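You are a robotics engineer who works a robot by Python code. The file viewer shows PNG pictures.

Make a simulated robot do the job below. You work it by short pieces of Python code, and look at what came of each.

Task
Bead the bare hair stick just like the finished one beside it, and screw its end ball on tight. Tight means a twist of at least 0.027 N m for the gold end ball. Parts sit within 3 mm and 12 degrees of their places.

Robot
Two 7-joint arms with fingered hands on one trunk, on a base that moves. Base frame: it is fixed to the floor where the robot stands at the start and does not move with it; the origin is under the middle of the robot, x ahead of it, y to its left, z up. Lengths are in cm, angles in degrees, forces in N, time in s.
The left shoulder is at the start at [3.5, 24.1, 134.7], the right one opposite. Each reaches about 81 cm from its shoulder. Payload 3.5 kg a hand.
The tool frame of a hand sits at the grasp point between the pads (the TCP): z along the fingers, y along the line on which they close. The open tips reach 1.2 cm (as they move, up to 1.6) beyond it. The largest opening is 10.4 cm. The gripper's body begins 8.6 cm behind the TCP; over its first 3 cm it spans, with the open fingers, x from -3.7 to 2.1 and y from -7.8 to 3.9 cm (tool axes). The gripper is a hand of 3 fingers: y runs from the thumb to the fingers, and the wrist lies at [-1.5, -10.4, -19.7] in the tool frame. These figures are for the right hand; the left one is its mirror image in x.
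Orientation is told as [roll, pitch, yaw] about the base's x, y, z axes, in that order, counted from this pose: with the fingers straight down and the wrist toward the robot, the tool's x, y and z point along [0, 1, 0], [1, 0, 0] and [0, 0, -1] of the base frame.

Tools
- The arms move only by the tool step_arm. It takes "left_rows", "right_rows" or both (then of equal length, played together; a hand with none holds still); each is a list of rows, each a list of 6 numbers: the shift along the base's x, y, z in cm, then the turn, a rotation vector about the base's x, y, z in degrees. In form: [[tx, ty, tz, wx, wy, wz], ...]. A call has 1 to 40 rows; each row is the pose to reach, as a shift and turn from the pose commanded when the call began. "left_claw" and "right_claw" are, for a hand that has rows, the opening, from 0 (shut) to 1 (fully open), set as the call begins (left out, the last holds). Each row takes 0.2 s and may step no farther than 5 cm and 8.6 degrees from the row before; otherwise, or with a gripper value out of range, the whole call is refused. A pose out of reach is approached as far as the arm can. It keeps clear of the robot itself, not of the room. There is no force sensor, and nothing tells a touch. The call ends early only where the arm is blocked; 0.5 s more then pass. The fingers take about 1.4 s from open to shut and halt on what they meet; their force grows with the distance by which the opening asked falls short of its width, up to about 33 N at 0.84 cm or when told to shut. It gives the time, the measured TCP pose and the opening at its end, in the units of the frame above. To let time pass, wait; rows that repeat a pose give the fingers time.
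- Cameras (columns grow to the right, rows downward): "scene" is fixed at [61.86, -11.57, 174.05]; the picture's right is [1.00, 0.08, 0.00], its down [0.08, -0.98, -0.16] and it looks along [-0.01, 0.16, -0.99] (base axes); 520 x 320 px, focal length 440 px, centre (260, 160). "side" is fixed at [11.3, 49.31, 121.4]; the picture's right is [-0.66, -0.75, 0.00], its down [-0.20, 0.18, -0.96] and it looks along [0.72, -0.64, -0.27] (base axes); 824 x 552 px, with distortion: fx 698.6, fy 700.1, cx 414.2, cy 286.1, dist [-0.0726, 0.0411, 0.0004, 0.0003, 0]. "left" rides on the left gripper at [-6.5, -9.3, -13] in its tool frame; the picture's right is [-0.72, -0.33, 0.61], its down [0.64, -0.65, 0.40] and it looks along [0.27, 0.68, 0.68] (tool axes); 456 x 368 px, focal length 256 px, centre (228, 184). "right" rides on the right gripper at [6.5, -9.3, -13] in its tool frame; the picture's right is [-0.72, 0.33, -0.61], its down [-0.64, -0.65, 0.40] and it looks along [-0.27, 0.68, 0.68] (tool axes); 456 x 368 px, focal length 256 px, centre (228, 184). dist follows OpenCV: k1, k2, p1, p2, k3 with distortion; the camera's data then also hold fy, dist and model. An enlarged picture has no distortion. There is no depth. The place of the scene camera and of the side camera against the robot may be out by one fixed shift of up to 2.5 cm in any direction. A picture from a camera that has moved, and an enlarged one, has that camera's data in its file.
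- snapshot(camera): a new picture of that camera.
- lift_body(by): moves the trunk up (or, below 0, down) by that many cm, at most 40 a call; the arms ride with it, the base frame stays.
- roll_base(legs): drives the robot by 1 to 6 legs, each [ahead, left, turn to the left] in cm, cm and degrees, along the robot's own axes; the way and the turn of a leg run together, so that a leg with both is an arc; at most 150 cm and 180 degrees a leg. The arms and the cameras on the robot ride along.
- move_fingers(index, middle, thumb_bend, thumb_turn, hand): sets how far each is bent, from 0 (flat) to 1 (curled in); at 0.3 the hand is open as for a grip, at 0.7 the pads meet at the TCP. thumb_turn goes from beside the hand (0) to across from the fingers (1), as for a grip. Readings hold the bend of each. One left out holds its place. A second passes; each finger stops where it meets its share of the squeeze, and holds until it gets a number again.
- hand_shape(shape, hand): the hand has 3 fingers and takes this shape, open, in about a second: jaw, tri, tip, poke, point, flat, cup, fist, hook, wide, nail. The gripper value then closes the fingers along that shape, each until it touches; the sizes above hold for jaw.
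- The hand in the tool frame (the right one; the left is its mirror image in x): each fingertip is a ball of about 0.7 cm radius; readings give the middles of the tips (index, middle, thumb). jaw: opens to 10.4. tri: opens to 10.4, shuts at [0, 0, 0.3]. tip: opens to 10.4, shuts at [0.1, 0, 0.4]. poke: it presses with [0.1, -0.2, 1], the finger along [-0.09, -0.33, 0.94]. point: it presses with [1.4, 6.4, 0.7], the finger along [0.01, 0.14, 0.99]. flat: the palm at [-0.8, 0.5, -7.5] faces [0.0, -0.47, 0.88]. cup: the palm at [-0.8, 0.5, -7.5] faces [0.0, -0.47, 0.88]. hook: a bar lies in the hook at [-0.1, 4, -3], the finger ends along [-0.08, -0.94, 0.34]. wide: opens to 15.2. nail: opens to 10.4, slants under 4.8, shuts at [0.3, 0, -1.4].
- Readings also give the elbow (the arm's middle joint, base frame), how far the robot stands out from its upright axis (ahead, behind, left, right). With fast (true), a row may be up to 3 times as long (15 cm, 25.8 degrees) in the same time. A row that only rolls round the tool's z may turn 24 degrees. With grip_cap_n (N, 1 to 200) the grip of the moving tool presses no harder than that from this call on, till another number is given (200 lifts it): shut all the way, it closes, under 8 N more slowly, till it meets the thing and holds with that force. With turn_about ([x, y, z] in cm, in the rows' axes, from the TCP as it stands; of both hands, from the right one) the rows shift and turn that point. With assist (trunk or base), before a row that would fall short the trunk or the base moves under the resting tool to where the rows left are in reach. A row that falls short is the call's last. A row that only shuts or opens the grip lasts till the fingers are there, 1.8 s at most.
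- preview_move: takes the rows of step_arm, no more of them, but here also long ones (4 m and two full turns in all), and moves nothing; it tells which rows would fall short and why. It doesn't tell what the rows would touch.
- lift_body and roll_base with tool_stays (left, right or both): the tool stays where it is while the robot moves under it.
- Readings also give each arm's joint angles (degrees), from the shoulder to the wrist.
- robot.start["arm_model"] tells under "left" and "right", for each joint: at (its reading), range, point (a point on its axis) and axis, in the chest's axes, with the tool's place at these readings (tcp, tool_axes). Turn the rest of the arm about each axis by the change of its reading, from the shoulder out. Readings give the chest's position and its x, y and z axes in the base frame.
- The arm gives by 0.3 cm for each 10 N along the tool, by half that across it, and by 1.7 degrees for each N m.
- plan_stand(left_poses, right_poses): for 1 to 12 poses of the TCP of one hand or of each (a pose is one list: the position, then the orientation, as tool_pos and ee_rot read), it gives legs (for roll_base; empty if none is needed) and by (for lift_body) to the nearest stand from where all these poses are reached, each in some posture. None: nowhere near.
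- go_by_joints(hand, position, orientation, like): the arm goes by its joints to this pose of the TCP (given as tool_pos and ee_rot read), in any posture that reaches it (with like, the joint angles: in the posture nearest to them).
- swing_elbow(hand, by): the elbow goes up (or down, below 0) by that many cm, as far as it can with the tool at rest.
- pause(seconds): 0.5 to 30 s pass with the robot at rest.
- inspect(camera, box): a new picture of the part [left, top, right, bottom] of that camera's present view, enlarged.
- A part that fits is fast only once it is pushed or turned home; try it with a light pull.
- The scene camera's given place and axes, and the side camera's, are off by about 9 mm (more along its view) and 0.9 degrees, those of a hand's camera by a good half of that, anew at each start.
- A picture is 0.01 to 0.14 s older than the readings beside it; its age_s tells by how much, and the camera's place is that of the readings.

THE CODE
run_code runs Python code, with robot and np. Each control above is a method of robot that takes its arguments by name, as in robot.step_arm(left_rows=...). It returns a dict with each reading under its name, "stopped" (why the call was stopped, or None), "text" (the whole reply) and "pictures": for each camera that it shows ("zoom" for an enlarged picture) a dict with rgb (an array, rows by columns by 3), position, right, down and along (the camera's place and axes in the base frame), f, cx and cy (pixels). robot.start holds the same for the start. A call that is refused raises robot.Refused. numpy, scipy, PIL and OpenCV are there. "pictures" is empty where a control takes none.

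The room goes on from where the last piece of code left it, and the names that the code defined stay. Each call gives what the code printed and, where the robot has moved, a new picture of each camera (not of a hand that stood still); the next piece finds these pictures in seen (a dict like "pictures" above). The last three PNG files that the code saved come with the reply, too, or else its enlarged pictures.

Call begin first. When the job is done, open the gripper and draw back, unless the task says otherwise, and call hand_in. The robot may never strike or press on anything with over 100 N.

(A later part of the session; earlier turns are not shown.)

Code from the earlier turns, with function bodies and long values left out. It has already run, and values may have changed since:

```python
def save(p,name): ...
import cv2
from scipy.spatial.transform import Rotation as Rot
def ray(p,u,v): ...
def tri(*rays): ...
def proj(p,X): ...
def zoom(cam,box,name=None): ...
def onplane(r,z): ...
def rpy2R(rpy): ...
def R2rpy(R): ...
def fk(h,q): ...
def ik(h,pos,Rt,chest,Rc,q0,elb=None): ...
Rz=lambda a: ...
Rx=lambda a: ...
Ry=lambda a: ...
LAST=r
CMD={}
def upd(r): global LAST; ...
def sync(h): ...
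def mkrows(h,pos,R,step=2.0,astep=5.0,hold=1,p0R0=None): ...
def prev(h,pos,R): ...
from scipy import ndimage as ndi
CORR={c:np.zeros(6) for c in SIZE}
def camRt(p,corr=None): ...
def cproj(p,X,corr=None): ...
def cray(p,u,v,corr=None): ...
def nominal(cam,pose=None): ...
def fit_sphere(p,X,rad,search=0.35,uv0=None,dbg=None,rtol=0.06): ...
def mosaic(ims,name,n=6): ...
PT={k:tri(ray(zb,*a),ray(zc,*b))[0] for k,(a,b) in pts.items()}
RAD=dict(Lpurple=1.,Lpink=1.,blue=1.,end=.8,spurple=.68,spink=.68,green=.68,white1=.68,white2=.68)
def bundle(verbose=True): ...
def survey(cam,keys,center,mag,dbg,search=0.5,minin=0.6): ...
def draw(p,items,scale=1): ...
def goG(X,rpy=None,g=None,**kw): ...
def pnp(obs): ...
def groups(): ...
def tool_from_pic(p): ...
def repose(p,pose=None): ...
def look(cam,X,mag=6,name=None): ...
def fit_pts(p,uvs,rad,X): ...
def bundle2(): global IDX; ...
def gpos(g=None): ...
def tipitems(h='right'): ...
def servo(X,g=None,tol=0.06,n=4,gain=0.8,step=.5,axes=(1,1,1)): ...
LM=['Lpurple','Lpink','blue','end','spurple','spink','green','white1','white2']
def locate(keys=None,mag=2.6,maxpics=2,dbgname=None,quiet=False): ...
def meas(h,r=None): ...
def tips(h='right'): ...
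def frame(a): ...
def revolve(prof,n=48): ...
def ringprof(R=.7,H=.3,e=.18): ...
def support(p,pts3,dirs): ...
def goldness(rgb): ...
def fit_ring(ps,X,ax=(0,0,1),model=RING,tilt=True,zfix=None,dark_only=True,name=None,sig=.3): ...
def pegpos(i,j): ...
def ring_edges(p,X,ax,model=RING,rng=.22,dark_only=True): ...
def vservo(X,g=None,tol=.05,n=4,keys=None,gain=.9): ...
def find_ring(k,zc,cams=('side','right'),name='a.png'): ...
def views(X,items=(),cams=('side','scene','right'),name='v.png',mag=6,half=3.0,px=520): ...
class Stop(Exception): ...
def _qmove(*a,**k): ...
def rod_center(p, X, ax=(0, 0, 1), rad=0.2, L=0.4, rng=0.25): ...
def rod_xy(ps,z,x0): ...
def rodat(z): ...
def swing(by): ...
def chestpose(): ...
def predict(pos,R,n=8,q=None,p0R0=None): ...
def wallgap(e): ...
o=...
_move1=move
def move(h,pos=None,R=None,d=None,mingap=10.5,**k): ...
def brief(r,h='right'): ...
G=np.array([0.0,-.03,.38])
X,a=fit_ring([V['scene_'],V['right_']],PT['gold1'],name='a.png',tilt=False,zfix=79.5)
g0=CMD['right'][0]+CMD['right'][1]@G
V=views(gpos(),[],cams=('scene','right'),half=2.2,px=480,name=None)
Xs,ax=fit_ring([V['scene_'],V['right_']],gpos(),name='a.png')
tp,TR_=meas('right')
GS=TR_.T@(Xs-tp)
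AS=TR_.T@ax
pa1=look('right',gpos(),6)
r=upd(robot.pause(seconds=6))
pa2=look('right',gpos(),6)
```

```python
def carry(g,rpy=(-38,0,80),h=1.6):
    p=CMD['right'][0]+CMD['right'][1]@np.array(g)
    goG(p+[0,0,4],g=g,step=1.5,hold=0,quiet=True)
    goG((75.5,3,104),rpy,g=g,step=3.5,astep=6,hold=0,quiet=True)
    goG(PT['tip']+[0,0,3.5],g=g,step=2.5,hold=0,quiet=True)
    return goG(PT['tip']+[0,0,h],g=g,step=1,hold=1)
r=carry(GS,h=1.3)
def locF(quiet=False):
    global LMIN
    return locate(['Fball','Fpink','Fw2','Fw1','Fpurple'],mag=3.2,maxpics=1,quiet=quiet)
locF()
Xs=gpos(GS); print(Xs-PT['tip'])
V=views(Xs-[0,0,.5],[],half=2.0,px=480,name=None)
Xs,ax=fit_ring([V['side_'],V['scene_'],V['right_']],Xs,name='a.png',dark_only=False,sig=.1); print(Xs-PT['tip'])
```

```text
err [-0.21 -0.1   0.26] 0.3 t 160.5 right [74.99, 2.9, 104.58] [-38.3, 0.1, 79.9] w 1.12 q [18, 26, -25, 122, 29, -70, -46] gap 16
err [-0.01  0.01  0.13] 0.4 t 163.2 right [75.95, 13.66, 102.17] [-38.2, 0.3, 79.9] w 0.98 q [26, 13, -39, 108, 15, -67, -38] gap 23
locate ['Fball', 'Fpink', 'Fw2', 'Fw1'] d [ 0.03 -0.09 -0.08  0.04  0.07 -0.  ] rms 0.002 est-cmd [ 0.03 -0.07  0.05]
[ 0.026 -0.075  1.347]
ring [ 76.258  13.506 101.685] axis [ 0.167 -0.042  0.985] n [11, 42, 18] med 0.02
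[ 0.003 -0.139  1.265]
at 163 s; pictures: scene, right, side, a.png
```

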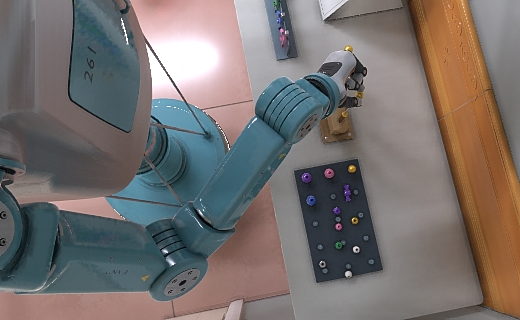

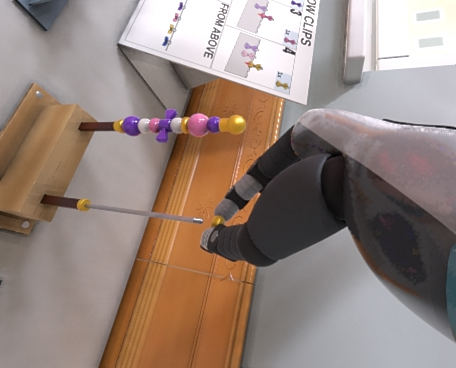

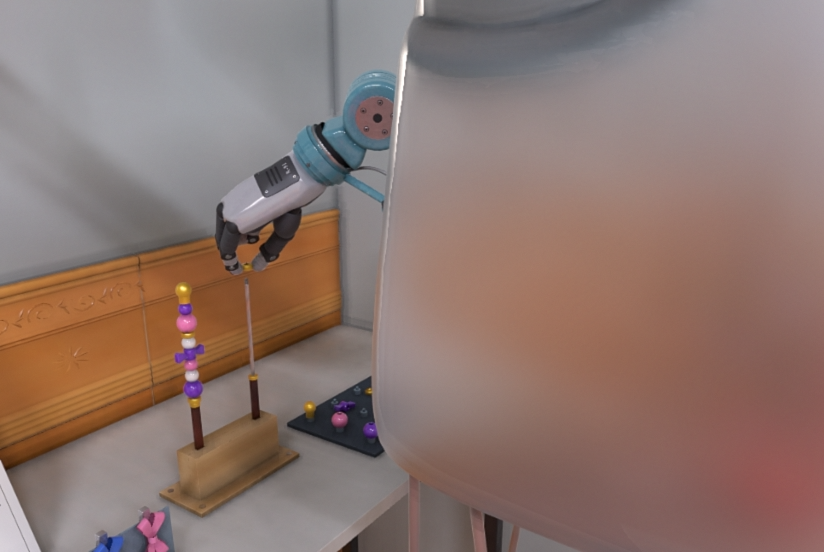

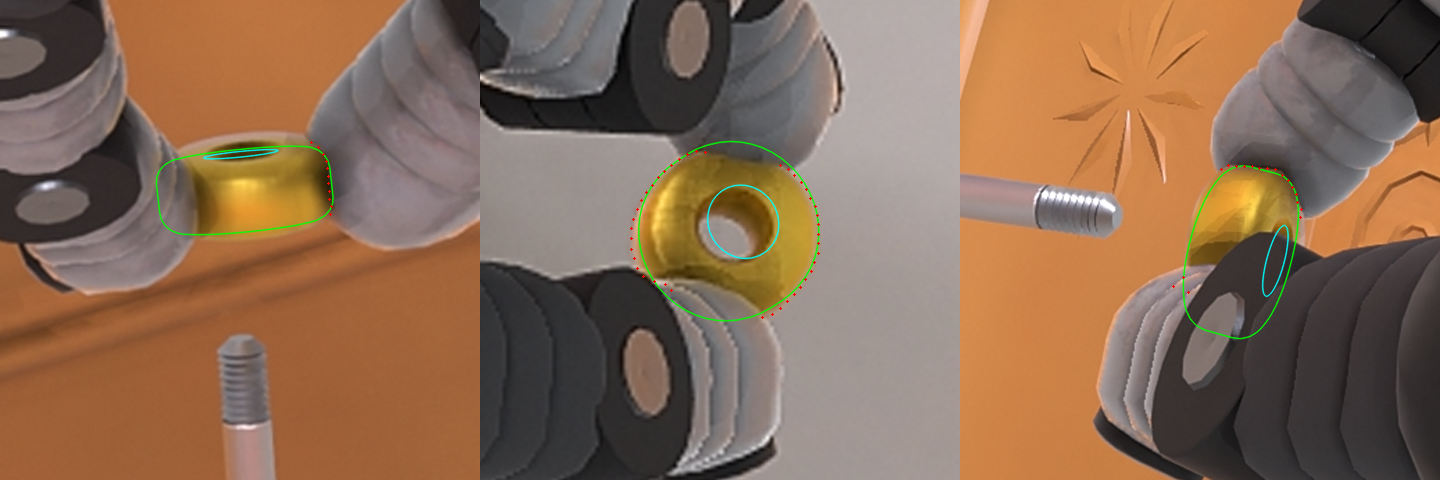

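```python
Xh,e=tri(cray(V['side_'],240.5,150),cray(V['scene_'],258,228)); print(Xh-PT['tip'],e)
Xs=Xh-[0,0,.3]; tp,TR_=meas('right'); GS=TR_.T@(Xs-tp); print(GS)
_qmove(PT['tip']+[0,0,.55]-Xs,hold=1); locF(); print(gpos(GS)-PT['tip'])
def ringshow(V,X,ax=(0,0,1),name='a.png',cams=('side','scene','right'),prof=((.3,.3),)):
    ims=[]
    for c in cams:
        p=V[c+'_']; im=p['rgb'].copy()
        for pr in prof:
            for u,v in cproj(p,X+revolve([pr],24)@frame(ax).T): cv2.circle(im,(int(u),int(v)),1,(0,255,255),-1)
        for z in np.arange(PT['tip'][2]-1,PT['tip'][2]+3,.15):
            u,v=cproj(p,rodat(z)); cv2.circle(im,(int(u),int(v)),1,(255,0,0),-1)
        ims.append(im)
    mosaic(ims,name,3)
V=views(gpos(GS)-[0,0,.3],[],half=1.6,px=480,name=None); ringshow(V,gpos(GS))
```

```text
[ 0.031 -0.18   1.583] [0.03868923645189311, 0.038689236451876045]
[-0.012 -0.052  0.496]
locate ['Fball', 'Fpink', 'Fw2', 'Fw1'] d [ 0.01  0.   -0.02  0.08  0.12 -0.  ] rms 0.003 est-cmd [ 0.05 -0.1   0.02]
[ 0.021 -0.031  0.528]
at 164 s; pictures: scene, right, side, a.png
```

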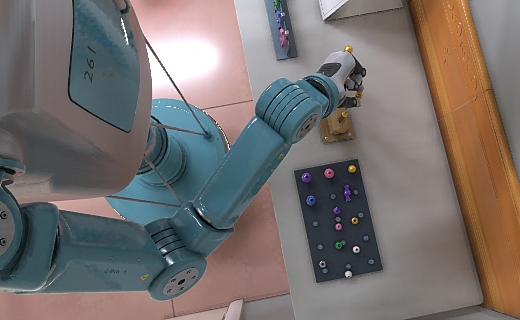

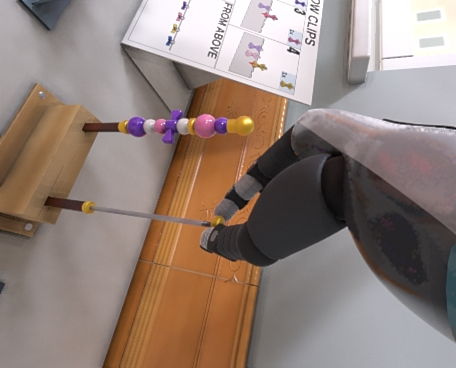

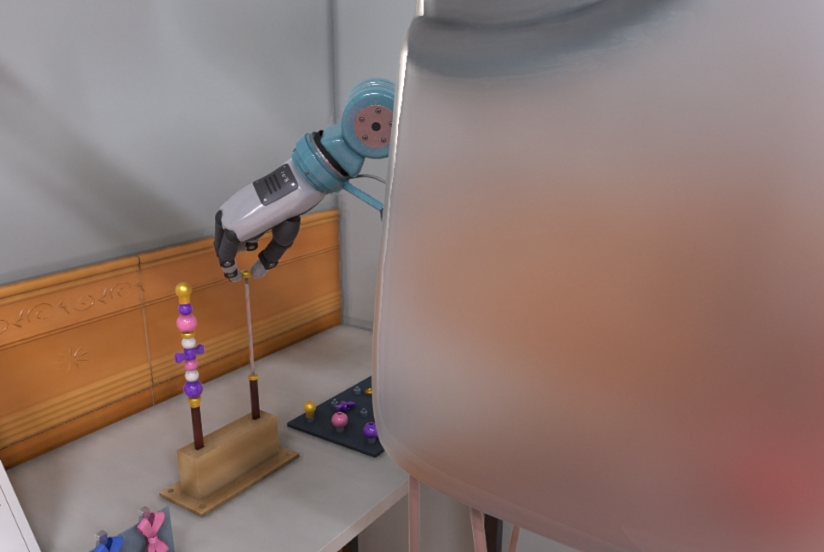

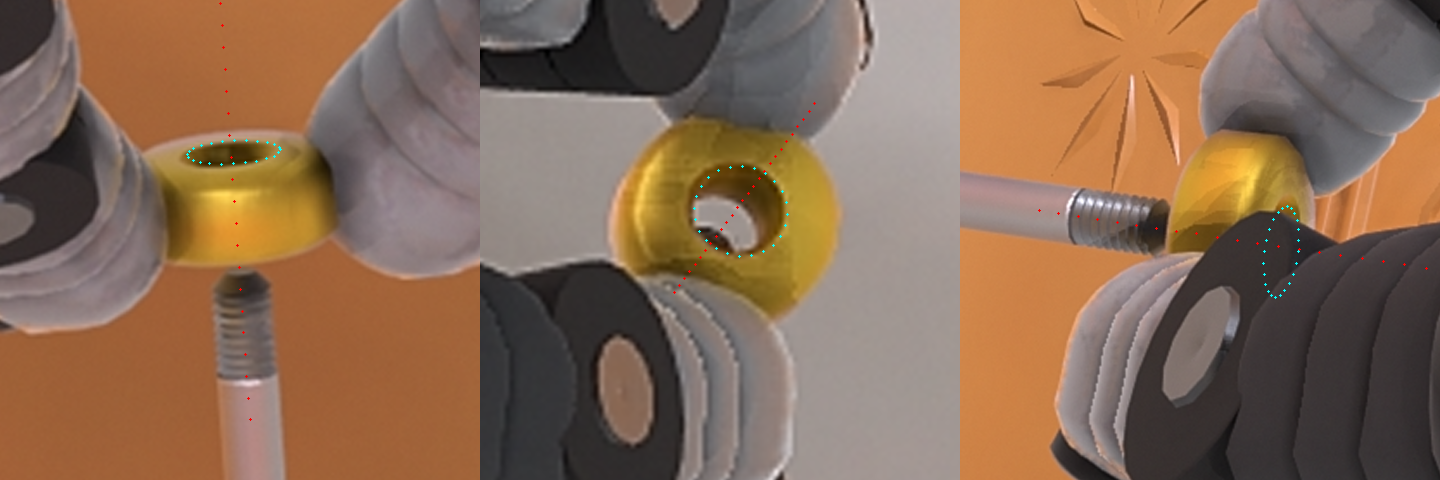

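```python
_qmove(np.array([-0.02,0.02,-1.2]),step=.3,hold=1); locF(); print(gpos(GS)-rodat(gpos(GS)[2]),gpos(GS)[2]); brief(LAST)
V=views(gpos(GS),[],half=1.8,px=420,name=None); ringshow(V,gpos(GS))
```

```text
locate ['Fpink', 'Fw2', 'Fw1'] d [ 0.03 -0.06 -0.05  0.02  0.03 -0.  ] rms 0.003 est-cmd [ 0.   -0.08  0.05]
[-0.037  0.009  0.   ] 99.76940877097046
t 165.3 right [75.88, 13.82, 100.2] [-38.2, 0.2, 79.9] w 0.96 q [25, 13, -40, 106, 14, -64, -38] gap 23
at 165 s; pictures: scene, right, side, a.png
```

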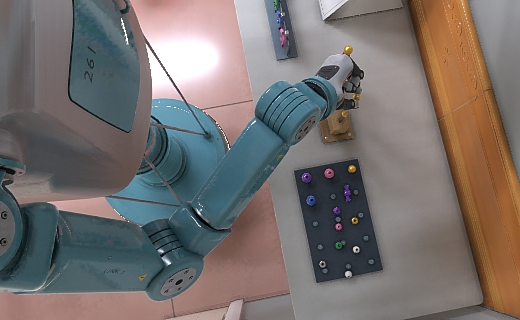

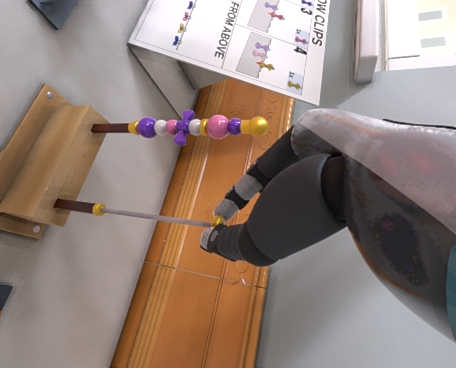

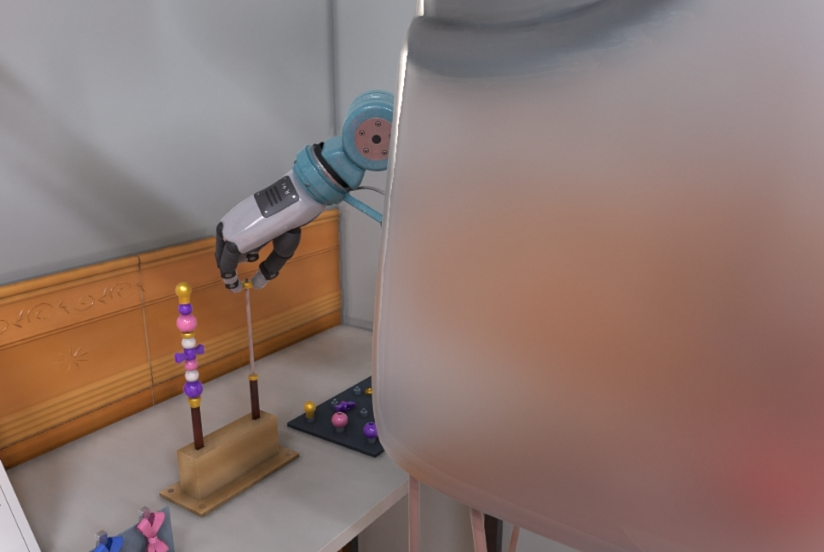

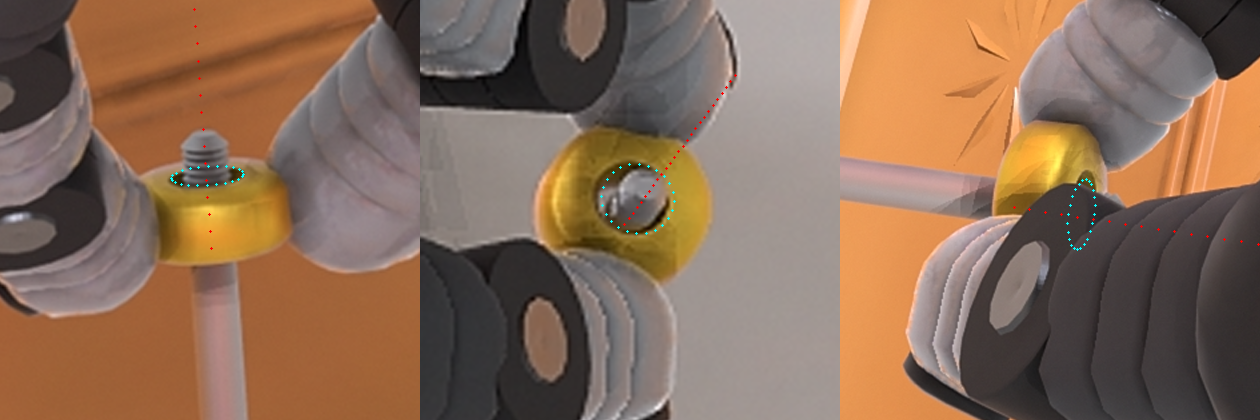

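```python
def lead(zend,g,dz=2.6):
    while True:
        X=gpos(g)
        if X[2]-zend<.15: break
        z=max(zend,X[2]-dz); d=rodat(z)-X; d[:2]=np.clip(d[:2]*.8,-.12,.12)
        _qmove(d,step=.7,hold=1); locF(True); X=gpos(g); print('z %.2f'%X[2],(X-rodat(X[2]))[:2].round(2),'w',LAST['right_gripper_width'])
lead(94.5,GS)
p=look('side',[75.5,17,96],3.2,'a.png')
```

```text
z 97.34 [-0.02 -0.07] w 1.06
z 94.62 [0.1  0.09] w 1.09
at 168 s; pictures: scene, right, side, a.png
```

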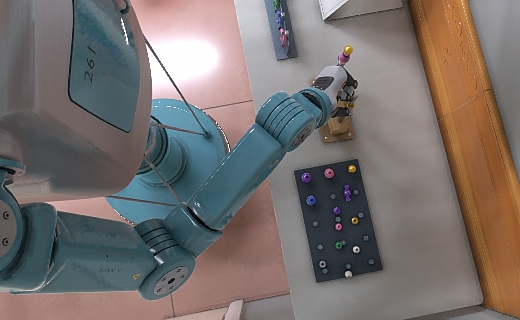

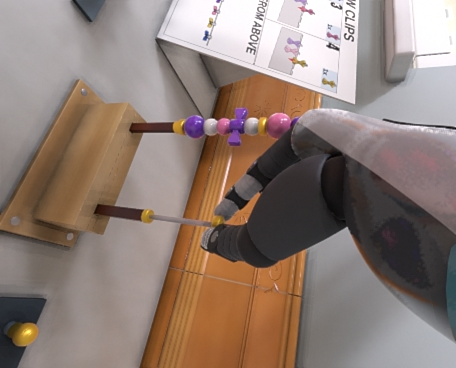

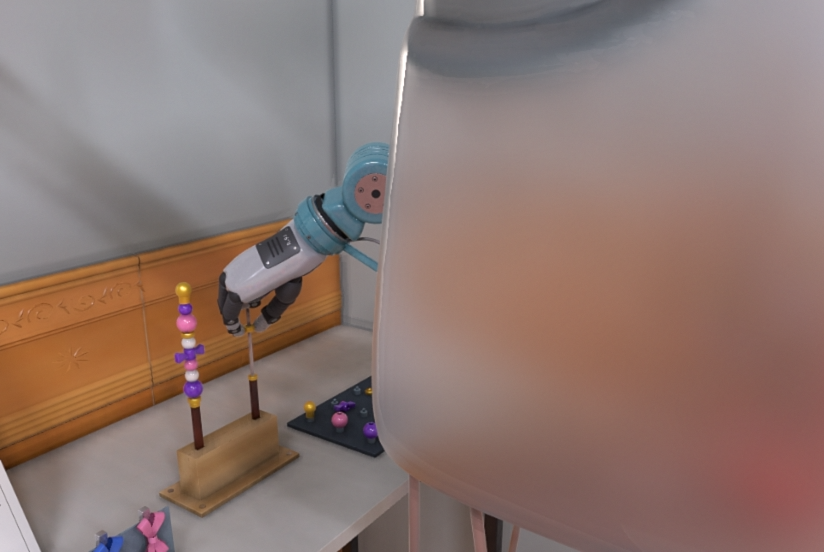

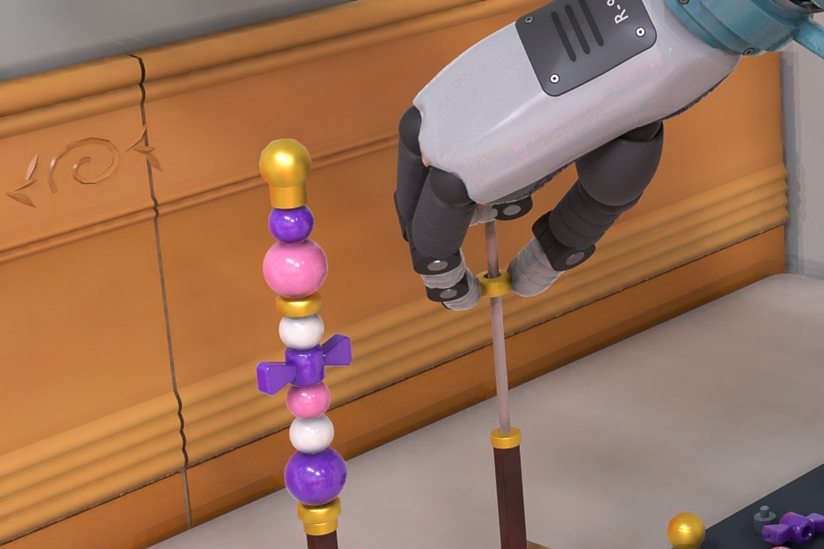

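```python
lead(89.7,GS)
def release(claw=.26,yaw=80):
    move('right',d=(0,0,0),claw=claw,hold=2,quiet=True)
    u=np.array([-np.sin(np.radians(yaw)),np.cos(np.radians(yaw)),0])
    move('right',d=u*2.0+[0,0,.8],step=.8,hold=0,quiet=True)
    move('right',d=u*2.0+[0,-2,2.5],step=1.5,hold=0,quiet=True)
    p=CMD['right'][0]
    return move('right',(73,3,max(p[2]+1,96)),step=2.5)
r=release()
p=look('side',[75.5,17,92],5,'a.png')
```

```text
z 92.02 [-0.13 -0.14] w 1.09
z 89.70 [0.12 0.18] w 1.09
err [0.07 0.12 0.13] 0.2 t 175.8 right [73.07, 3.12, 96.13] [-38.2, 0.1, 79.9] w 2.71 q [12, 32, -35, 115, 22, -52, -40] gap 14
at 176 s; pictures: scene, right, side, a.png
```

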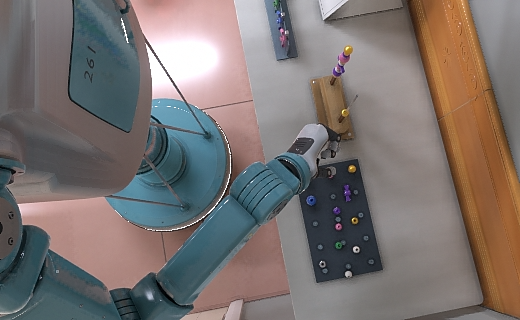

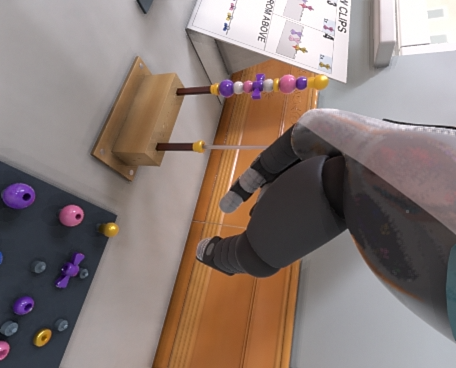

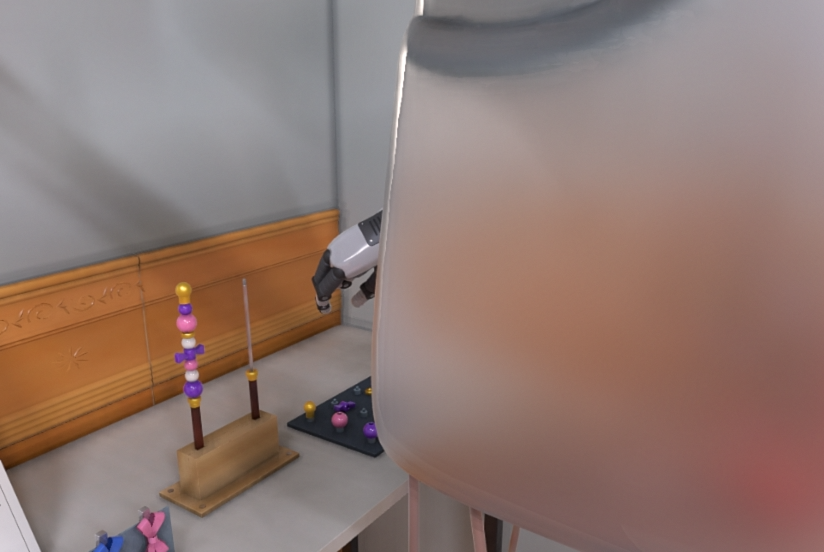

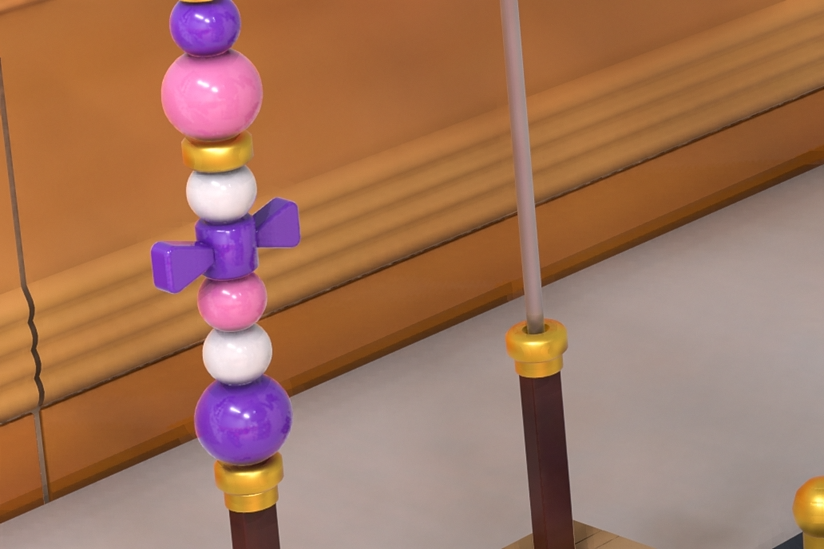

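```python
ROD=dict(p=np.array([76.255,13.645]),s=np.array([.005,-.001]))
def rodat(z): return np.r_[ROD['p']+ROD['s']*(z-100.4),z]
def measure_rod(zs=(99.3,98.5,97.5,96,94,92)):
    pa=look('side',rodat(max(zs)-3.2),6); pb=look('scene',rodat(96),6); P=[]
    for z in zs:
        xy=rodat(z)[:2]
        for it in range(2): xy,info=rod_xy([pa,pb],z,xy)
        P.append(xy)
    Z=np.r_[zs,[81.5]*2]; P=np.r_[P,[[76.16,13.66]]*2]
    c=np.polyfit(Z-100.4,P,1); ROD['p']=c[1]; ROD['s']=c[0]; PT['tip']=rodat(100.42)
    print('rod tip',PT['tip'].round(3),'slope',c[0].round(4),'res',np.abs(P-np.array([rodat(z)[:2] for z in Z])).max(1).round(2))
r=goG((72,-2,92),(-38,0,70),hold=1)
measure_rod()
G=np.array([0,-.03,.36])
def approach(k,yaw,lean=38,claw=.26,dz=0.0,cams=('scene','right')):
    X=PT[k]
    goG(X+[0,0,5],(-lean,0,yaw),claw=claw,hold=1,quiet=True)
    goG(X+[0,0,1.6],step=1,hold=1,quiet=True); locate(quiet=True)
    vservo(X+[0,0,.5+dz],n=1,gain=.8)
    vservo(X+[0,0,dz],n=3,gain=.7)
    return views(X,tipitems()+[(X,RAD.get(k,.7))],cams=cams,half=3,px=440,name='b.png')
V=approach('Lpurple',70,claw=.31)
```

```text
err [0.14 0.02 0.07] 0.3 t 177.0 right [71.93, -1.87, 92.37] [-38.1, -0.1, 70.3] w 2.71 q [2, 32, -29, 114, 13, -46, -33] gap 14
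rod tip [ 76.193  13.945 100.42 ] slope [0.002 0.015] res [0.01 0.   0.   0.01 0.01 0.01 0.   0.  ]
err [-0.16  0.16  0.34] 0.3 t 178.3 right [69.65, 1.74, 85.73] [-38.1, 0.0, 70.3] w 3.12 q [-1, 23, -32, 102, 2, -37, -33] gap 19
err [0.04 0.04 0.31] 0.3 t 179.5 right [69.85, 1.62, 82.3] [-38.1, 0.0, 70.3] w 3.12 q [0, 21, -33, 94, 1, -31, -33] gap 20
vservo 1 rest [ 0.009 -0.007  0.238] est-cmd [0.07 0.   0.2 ]
vservo 3 rest [-0.01  -0.03  -0.028] est-cmd [0.13 0.01 0.05]
at 183 s; pictures: scene, right, side, b.png
```

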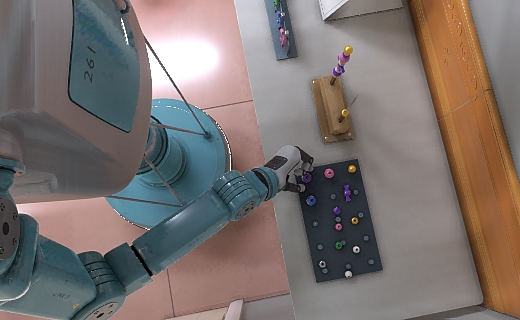

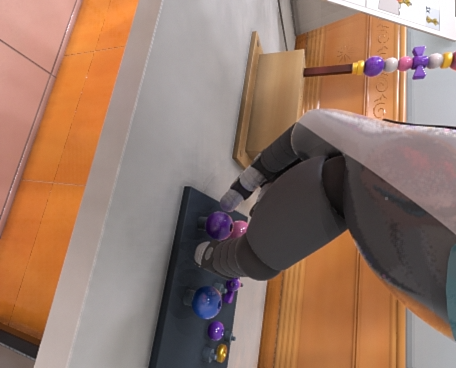

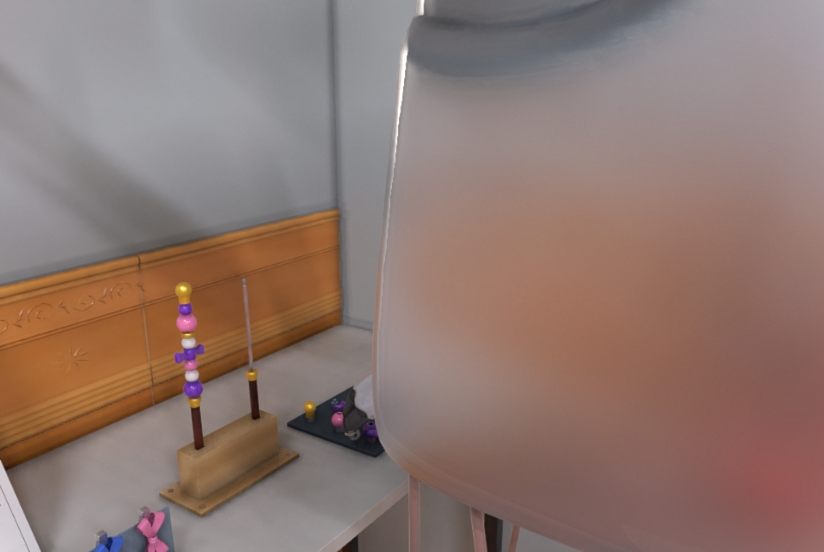

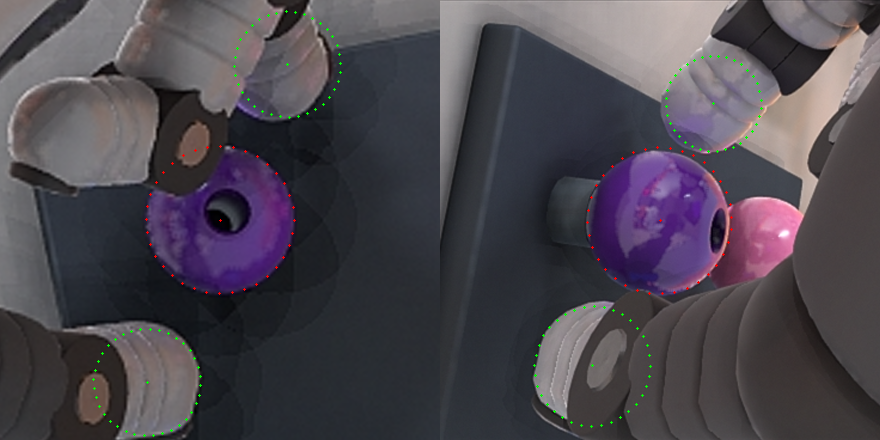

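```python
def hole_axis(ps,X,R,ax0=(0,0,1),rng=25,rh=.3):
    F=frame(ax0); th=np.linspace(0,2*np.pi,40,endpoint=False); data=[]
    for p in ps:
        sc=p['f']/np.linalg.norm(X-p['position']); L=cv2.GaussianBlur(np.sqrt(p['rgb'].astype('f4')),(0,0),max(.8,sc*.015))
        data.append((p,L,camRt(p,CORR[p['cam']])[1]))
    def score(a):
        s=0; B=frame(a)
        for p,L,o in data:
            for sg in(1,-1):
                P=[X+np.c_[r*np.cos(th),r*np.sin(th),np.full(40,sg*np.sqrt(R*R-r*r))]@B.T for r in(rh-.035,rh+.035)]
                vis=((P[1]-X)*(o-P[1])).sum(1)/R/np.linalg.norm(o-X)>.25
                if not vis.any(): continue
                v=[np.stack([ndi.map_coordinates(L[...,c],(cproj(p,Q[vis])-.5).T[::-1],order=1) for c in range(3)],1) for Q in P]
                s+=np.minimum(np.linalg.norm(v[1]-v[0],axis=1),4).sum()
        return s
    c=np.zeros(2)
    for r_,st in((rng,2.5),(2.5,.6)):
        g=np.arange(-r_,r_+.01,st); best=max(((score(F@np.r_[np.tan(np.radians(c+[u,v])),1]),u,v) for u in g for v in g)); c=c+best[1:]
    a=F@np.r_[np.tan(np.radians(c)),1]; return a/np.linalg.norm(a)
def meas_bead(X,R,cams=('scene','right'),ax0=(0,0,1),name='a.png',hc=('scene',),half=None,rodline=False,rng=25):
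    V=views(X,[],cams=cams,half=half or R+1.1,px=400,name=None); rays=[];inl=[]
    for c in cams:
        f=fit_sphere(V[c],X,R,search=.28,rtol=.0); rays.append(cray(V[c],*f['uv'])); inl.append((c,round(f['inl'],2),round(f['r'],2)))
    Xb,e=tri(*rays); a=hole_axis([V[c] for c in hc],Xb,R,ax0,rng) if hc else np.array(ax0,float)
    ims=[]
    for c in cams:
        p=V[c+'_']; im=draw(p,[(Xb,R,(0,255,0))]); o=camRt(p,CORR[c])[1]
        for sg in(1,-1):
            P=Xb+revolve([(.3,sg*np.sqrt(R*R-.09))],24)@frame(a).T
            for Q in P:
                if (Q-Xb)@(o-Q)>0: u,v=cproj(p,Q); cv2.circle(im,(int(u),int(v)),1,(0,255,255),-1)
        if rodline:
            for z in np.arange(Xb[2]-2,Xb[2]+2,.15):
                u,v=cproj(p,rodat(z)); cv2.circle(im,(int(u),int(v)),1,(255,0,0),-1)
        ims.append(im)
    if name: mosaic(ims,name,3)
    tp,TR_=meas('right'); g=TR_.T@(Xb-tp)
    print('bead',Xb.round(3),'miss',np.round(e,3),inl,'axis',a.round(3),'in hand',g.round(3),'w',LAST['right_gripper_width'])
    return Xb,a,g
def grab(k,cap=4,lift=1.2,cams=('scene','right')):
    r=move('right',d=(0,0,0),claw=0,cap=cap,hold=2)
    if k in LM: LM.remove(k)
    r=move('right',d=(0,0,lift),step=.4,hold=1,quiet=True); locate()
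    return meas_bead(gpos(),RAD[k],cams)
Xb,ab,GB=grab('Lpurple')
```

```text
err [0.08 0.06 0.18] 0.3 t 184.7 right [69.75, 1.6, 80.49] [-38.1, -0.1, 70.3] w 1.23 q [0, 20, -33, 90, 0, -27, -33] gap 21
locate ['blue', 'spurple'] d [-0.01  0.01 -0.1   0.02  0.01  0.03] rms 0.001 est-cmd [ 0.04 -0.01  0.04]
bead [69.928  1.226 81.188] miss [0.017 0.017] [('scene', np.float64(0.61), np.float64(1.0)), ('right', np.float64(0.5), np.float64(0.97))] axis [-0.012 -0.089  0.996] in hand [-0.023 -0.216  0.476] w 1.22
at 186 s; pictures: scene, right, side, a.png
```

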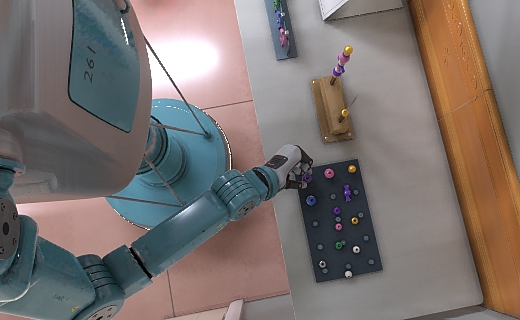

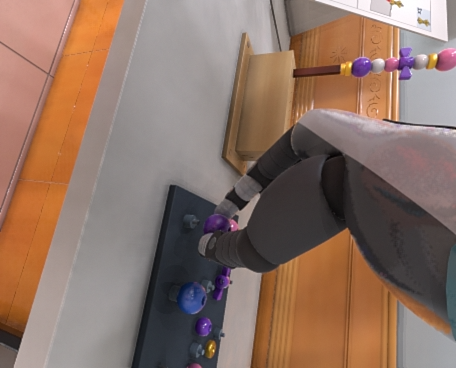

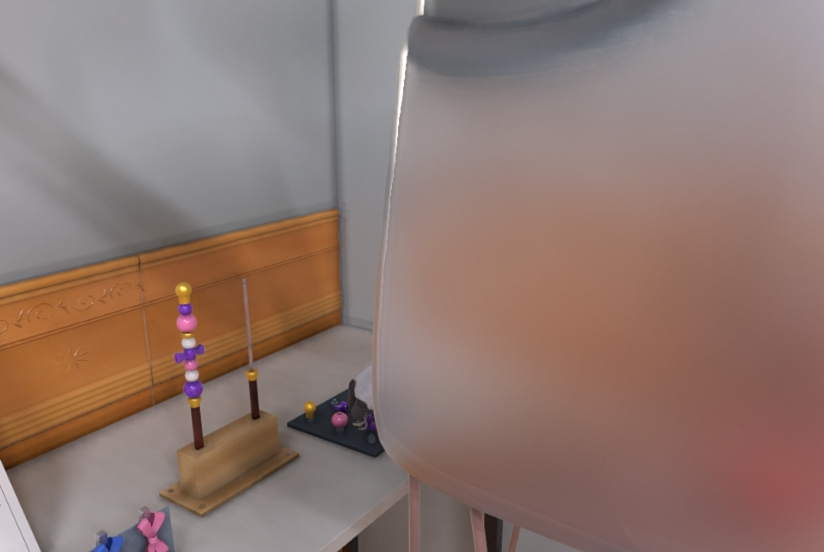

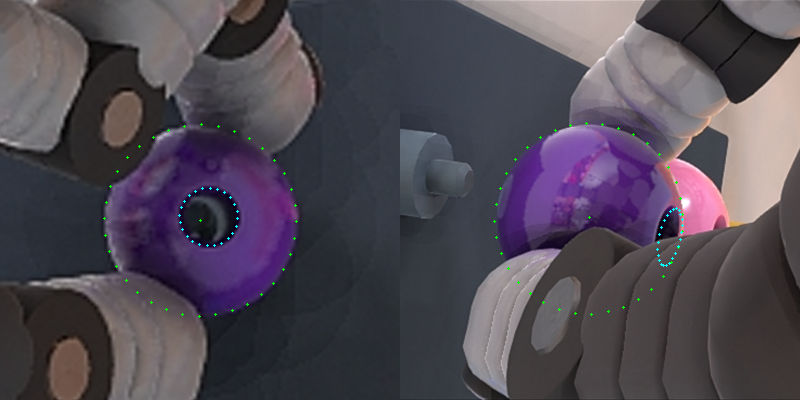

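```python
r=upd(robot.pause(seconds=5)); print(r['right_fingertips']); locate(quiet=True)
Xb,ab,GB=meas_bead(gpos(GB),1.0)
```

```text
[[0.01, 1.23, 0.4], [-0.91, -0.34, -5.49], [0.1, -1.73, 0.34]]
bead [69.884  1.21  81.155] miss [0.019 0.019] [('scene', np.float64(0.58), np.float64(0.99)), ('right', np.float64(0.46), np.float64(0.97))] axis [-0.023 -0.111  0.994] in hand [ 0.019 -0.254  0.466] w 1.27
at 191 s; pictures: scene, side, a.png
```

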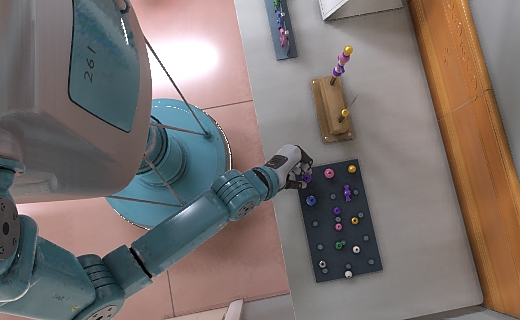

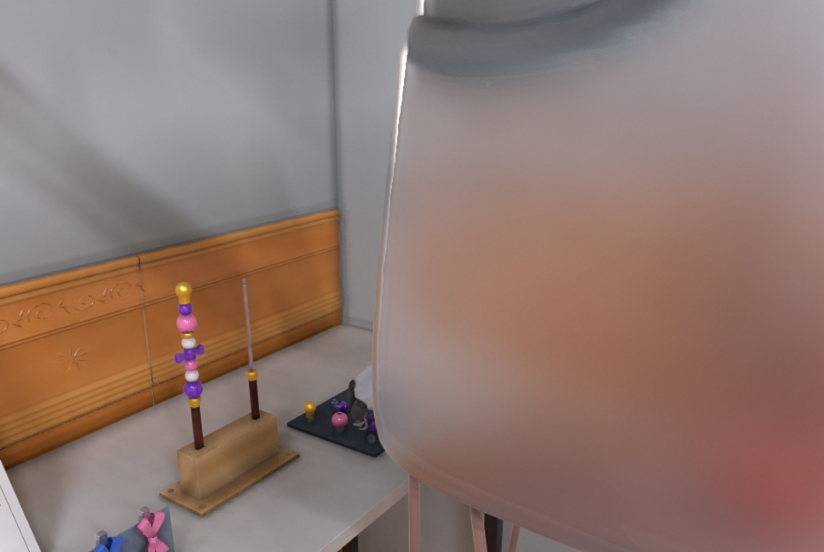

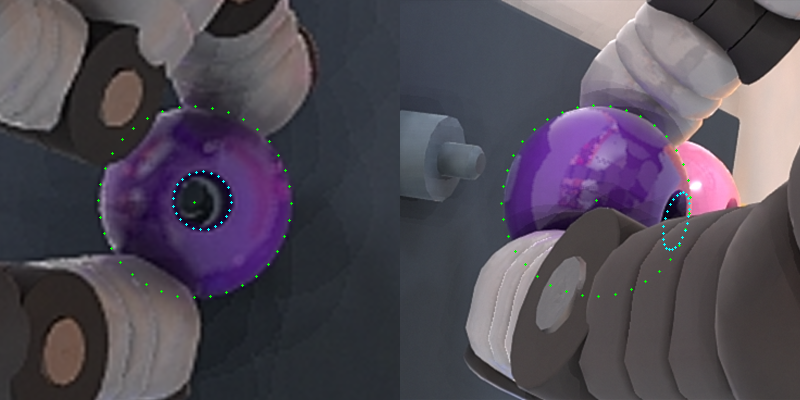

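```python
def rodax(): a=np.r_[ROD['s'],1]; return a/np.linalg.norm(a)
def turn_to(a,b):
    v=np.cross(a,b); s=np.linalg.norm(v); return Rot.from_rotvec(v/max(s,1e-9)*np.arctan2(s,a@b)).as_matrix()
def carry_bead(g,a,R,rpy=(-38,0,80)):
    at=meas('right')[1].T@a; Rt=rpy2R(rpy); Rt=turn_to(Rt@at,rodax())@Rt; print('rpy',R2rpy(Rt).round(1))
    carry(g,Rt,h=R+.8); locF(True)
    return meas_bead(gpos(g),R,('side','scene','right'),rodax(),rodline=True,rng=15)
def align(Xb,ab,g,R,gap=.2,n=3,cams=('side','scene','right')):
    for i in range(n):
        tilt=np.degrees(np.arccos(min(1,ab@rodax()))); tgt=rodat(PT['tip'][2]+np.sqrt(R*R-.09)+gap)
        e=tgt-Xb
        if tilt>3.5:
            p0,Rr=CMD['right']; goG(p0+Rr@g+np.r_[e[:2],0],turn_to(ab,rodax())@Rr,g=g,hold=1,quiet=True)
        else:
            e[:2]+=(ab-rodax())[:2]*R*.6
            if np.linalg.norm(e[:2])<.055 and abs(e[2])<.15: break
            _qmove(e*[.85,.85,1],hold=1)
        locF(True); Xb,ab,g=meas_bead(gpos(g),R,cams,rodax(),rodline=True,rng=12)
    print('off axis',(Xb-rodat(Xb[2]))[:2].round(3),'tilt %.1f'%np.degrees(np.arccos(min(1,ab@rodax()))),'above tip %.2f'%(Xb[2]-PT['tip'][2]))
    return Xb,ab,g
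Xb,ab,GB=carry_bead(GB,ab,1.0)
Xb,ab,GB=align(Xb,ab,GB,1.0)
```

```text
rpy [-39.1   7.3  79.9]
err [-0.28  0.12  0.05] 0.1 t 193.5 right [75.0, 3.46, 104.39] [-39.2, 7.3, 80.0] w 1.28 q [25, 28, -34, 121, 25, -75, -41] gap 15
err [-0.01  0.06  0.01] 0.2 t 195.7 right [75.96, 14.35, 102.57] [-39.3, 7.3, 80.0] w 1.28 q [33, 12, -46, 106, 13, -74, -35] gap 23
bead [ 76.272  14.042 102.364] miss [0.009 0.026 0.022] [('side', np.float64(0.36), np.float64(0.99)), ('scene', np.float64(0.68), np.float64(0.97)), ('right', np.float64(0.6), np.float64(0.96))] axis [0.01  0.003 1.   ] in hand [-0.038 -0.178  0.522] w 1.28
bead [ 76.287  13.925 101.582] miss [0.01  0.02  0.014] [('side', np.float64(0.4), np.float64(0.98)), ('scene', np.float64(0.65), np.float64(0.96)), ('right', np.float64(0.57), np.float64(0.97))] axis [ 0.009 -0.001  1.   ] in hand [-0.042 -0.158  0.537] w 1.28
bead [ 76.184  13.902 101.557] miss [0.007 0.024 0.019] [('side', np.float64(0.42), np.float64(0.98)), ('scene', np.float64(0.68), np.float64(0.96)), ('right', np.float64(0.56), np.float64(0.98))] axis [ 0.009 -0.001  1.   ] in hand [-0.039 -0.169  0.53 ] w 1.28
off axis [-0.011 -0.059] tilt 1.0 above tip 1.14
at 197 s; pictures: scene, right, side, a.png
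```

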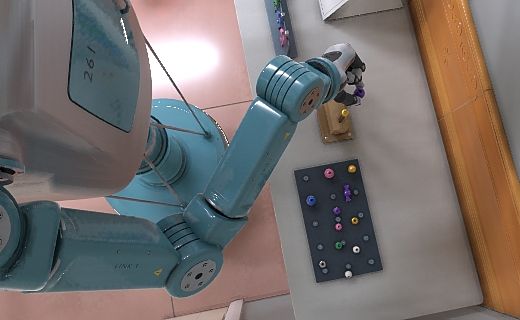

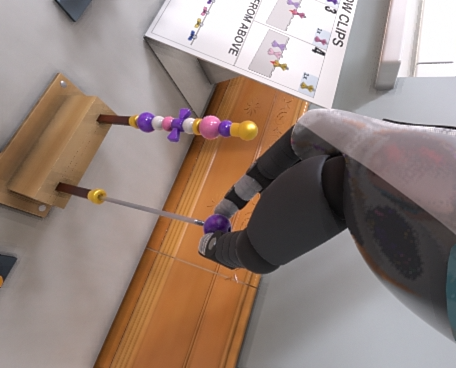

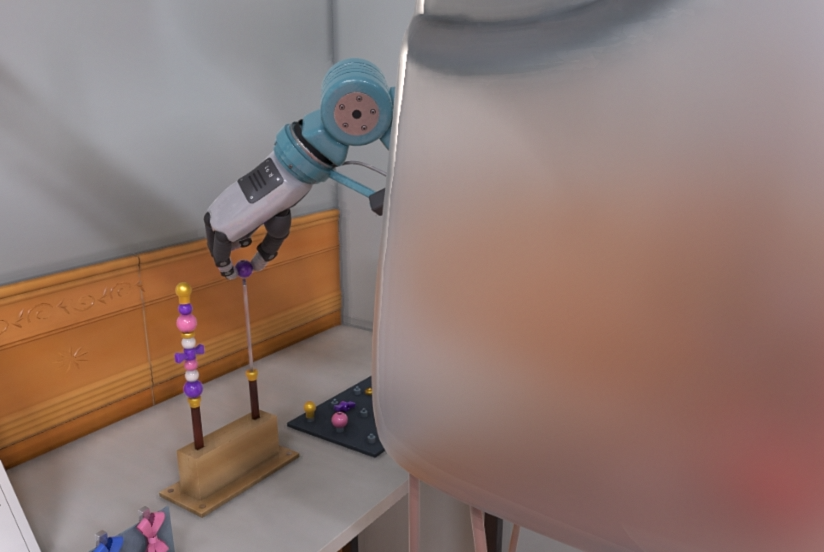

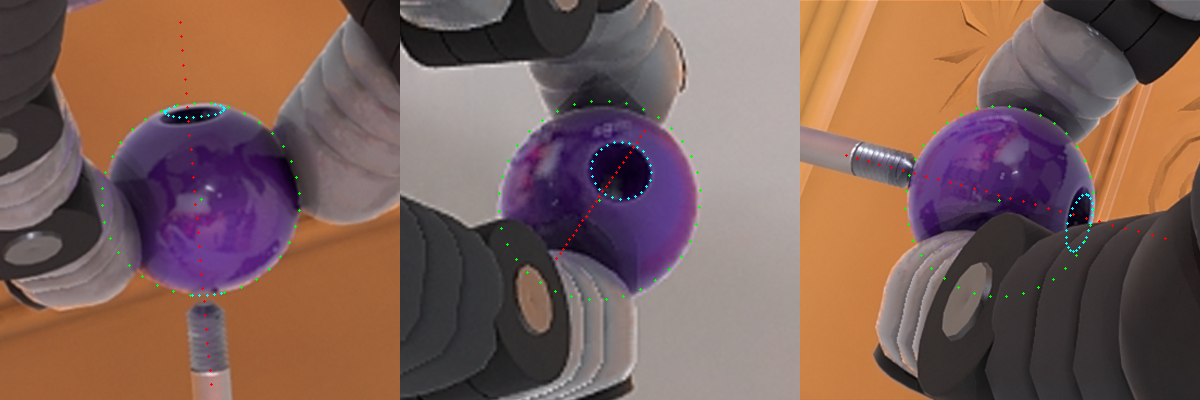

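```python
def insert(Xb,g,R,depth=None):
    z=PT['tip'][2]-R-.35; d=rodat(z)-Xb; d[:2]*=.7
    _qmove(d,step=.35,hold=1); locF(True); X=gpos(g); print('z %.2f'%X[2],(X-rodat(X[2]))[:2].round(2),'w',LAST['right_gripper_width'])
    return meas_bead(X,R,('side','scene','right'),rodax(),rodline=True,hc=())
Xb,ab,GB=insert(Xb,GB,1.0)
```

```text
z 99.01 [-0.1   0.01] w 1.27
bead [76.08  13.94  98.985] miss [0.012 0.012 0.018] [('side', np.float64(0.44), np.float64(1.0)), ('scene', np.float64(0.65), np.float64(0.95)), ('right', np.float64(0.5), np.float64(0.96))] axis [0.002 0.015 1.   ] in hand [-0.012 -0.162  0.539] w 1.27
at 200 s; pictures: scene, right, side, a.png
```

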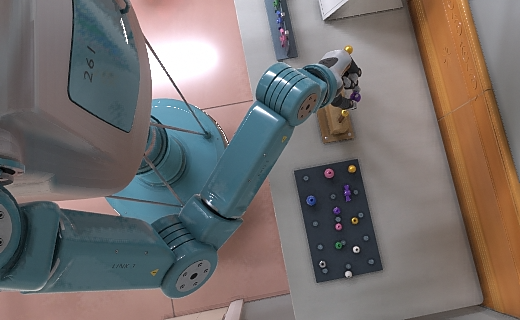

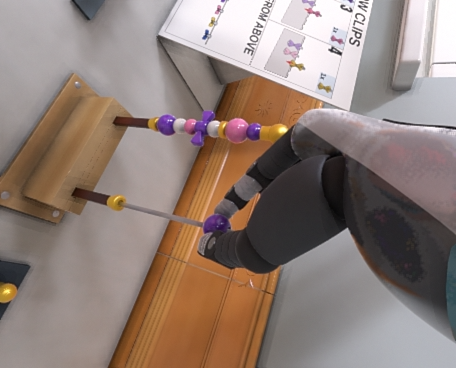

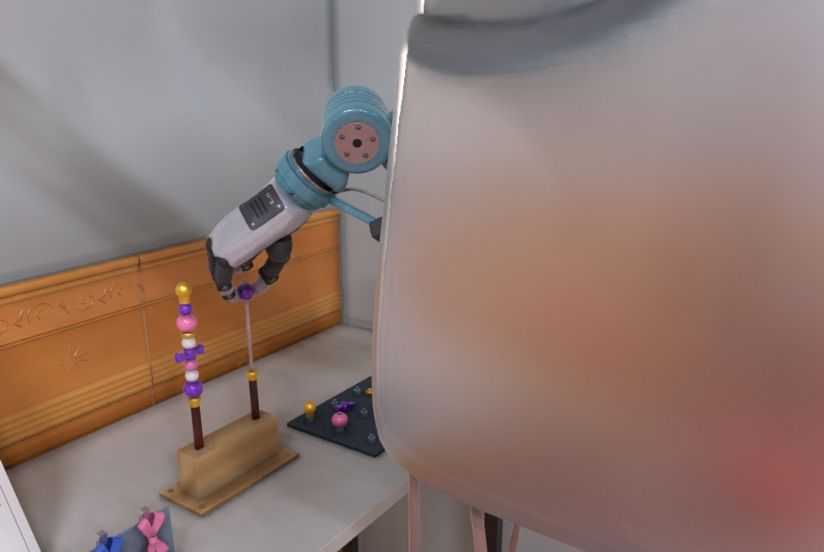

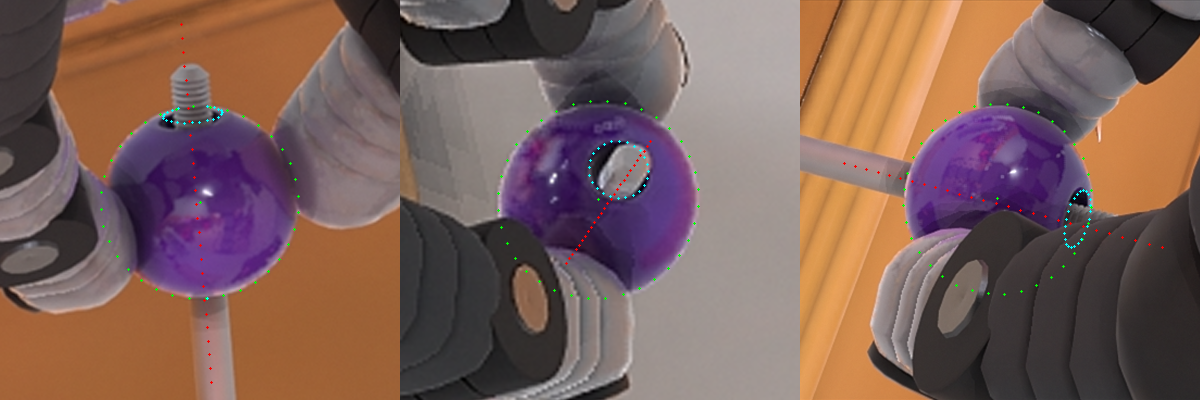

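```python
def lead(zend,g,dz=2.4):
    while True:
        X=gpos(g)
        if X[2]-zend<.15: break
        z=max(zend,X[2]-dz); d=rodat(z)-rodat(X[2]); d[:2]+=np.clip((rodat(X[2])-X)[:2]*.45,-.08,.08)
        _qmove(d,step=.6,hold=1); locF(True); X=gpos(g); print('z %.2f'%X[2],(X-rodat(X[2]))[:2].round(2),end='; ')
lead(90.7,GB)
p=look('side',[75.5,17,94],3.6,'b.png')
r=release(claw=.32)
p=look('side',[75.5,17,92],5,'a.png')
```

```text
z 96.48 [-0.05  0.06]; z 94.09 [ 0.06 -0.05]; z 91.73 [0.12 0.12]; z 90.73 [ 0.   -0.09]; err [-0.03  0.07  0.12] 0.1 t 209.5 right [72.97, 3.07, 96.12] [-39.2, 7.3, 80.0] w 3.39 q [18, 33, -42, 115, 18, -59, -35] gap 14
at 209 s; pictures: scene, right, side, b.png, a.png
```

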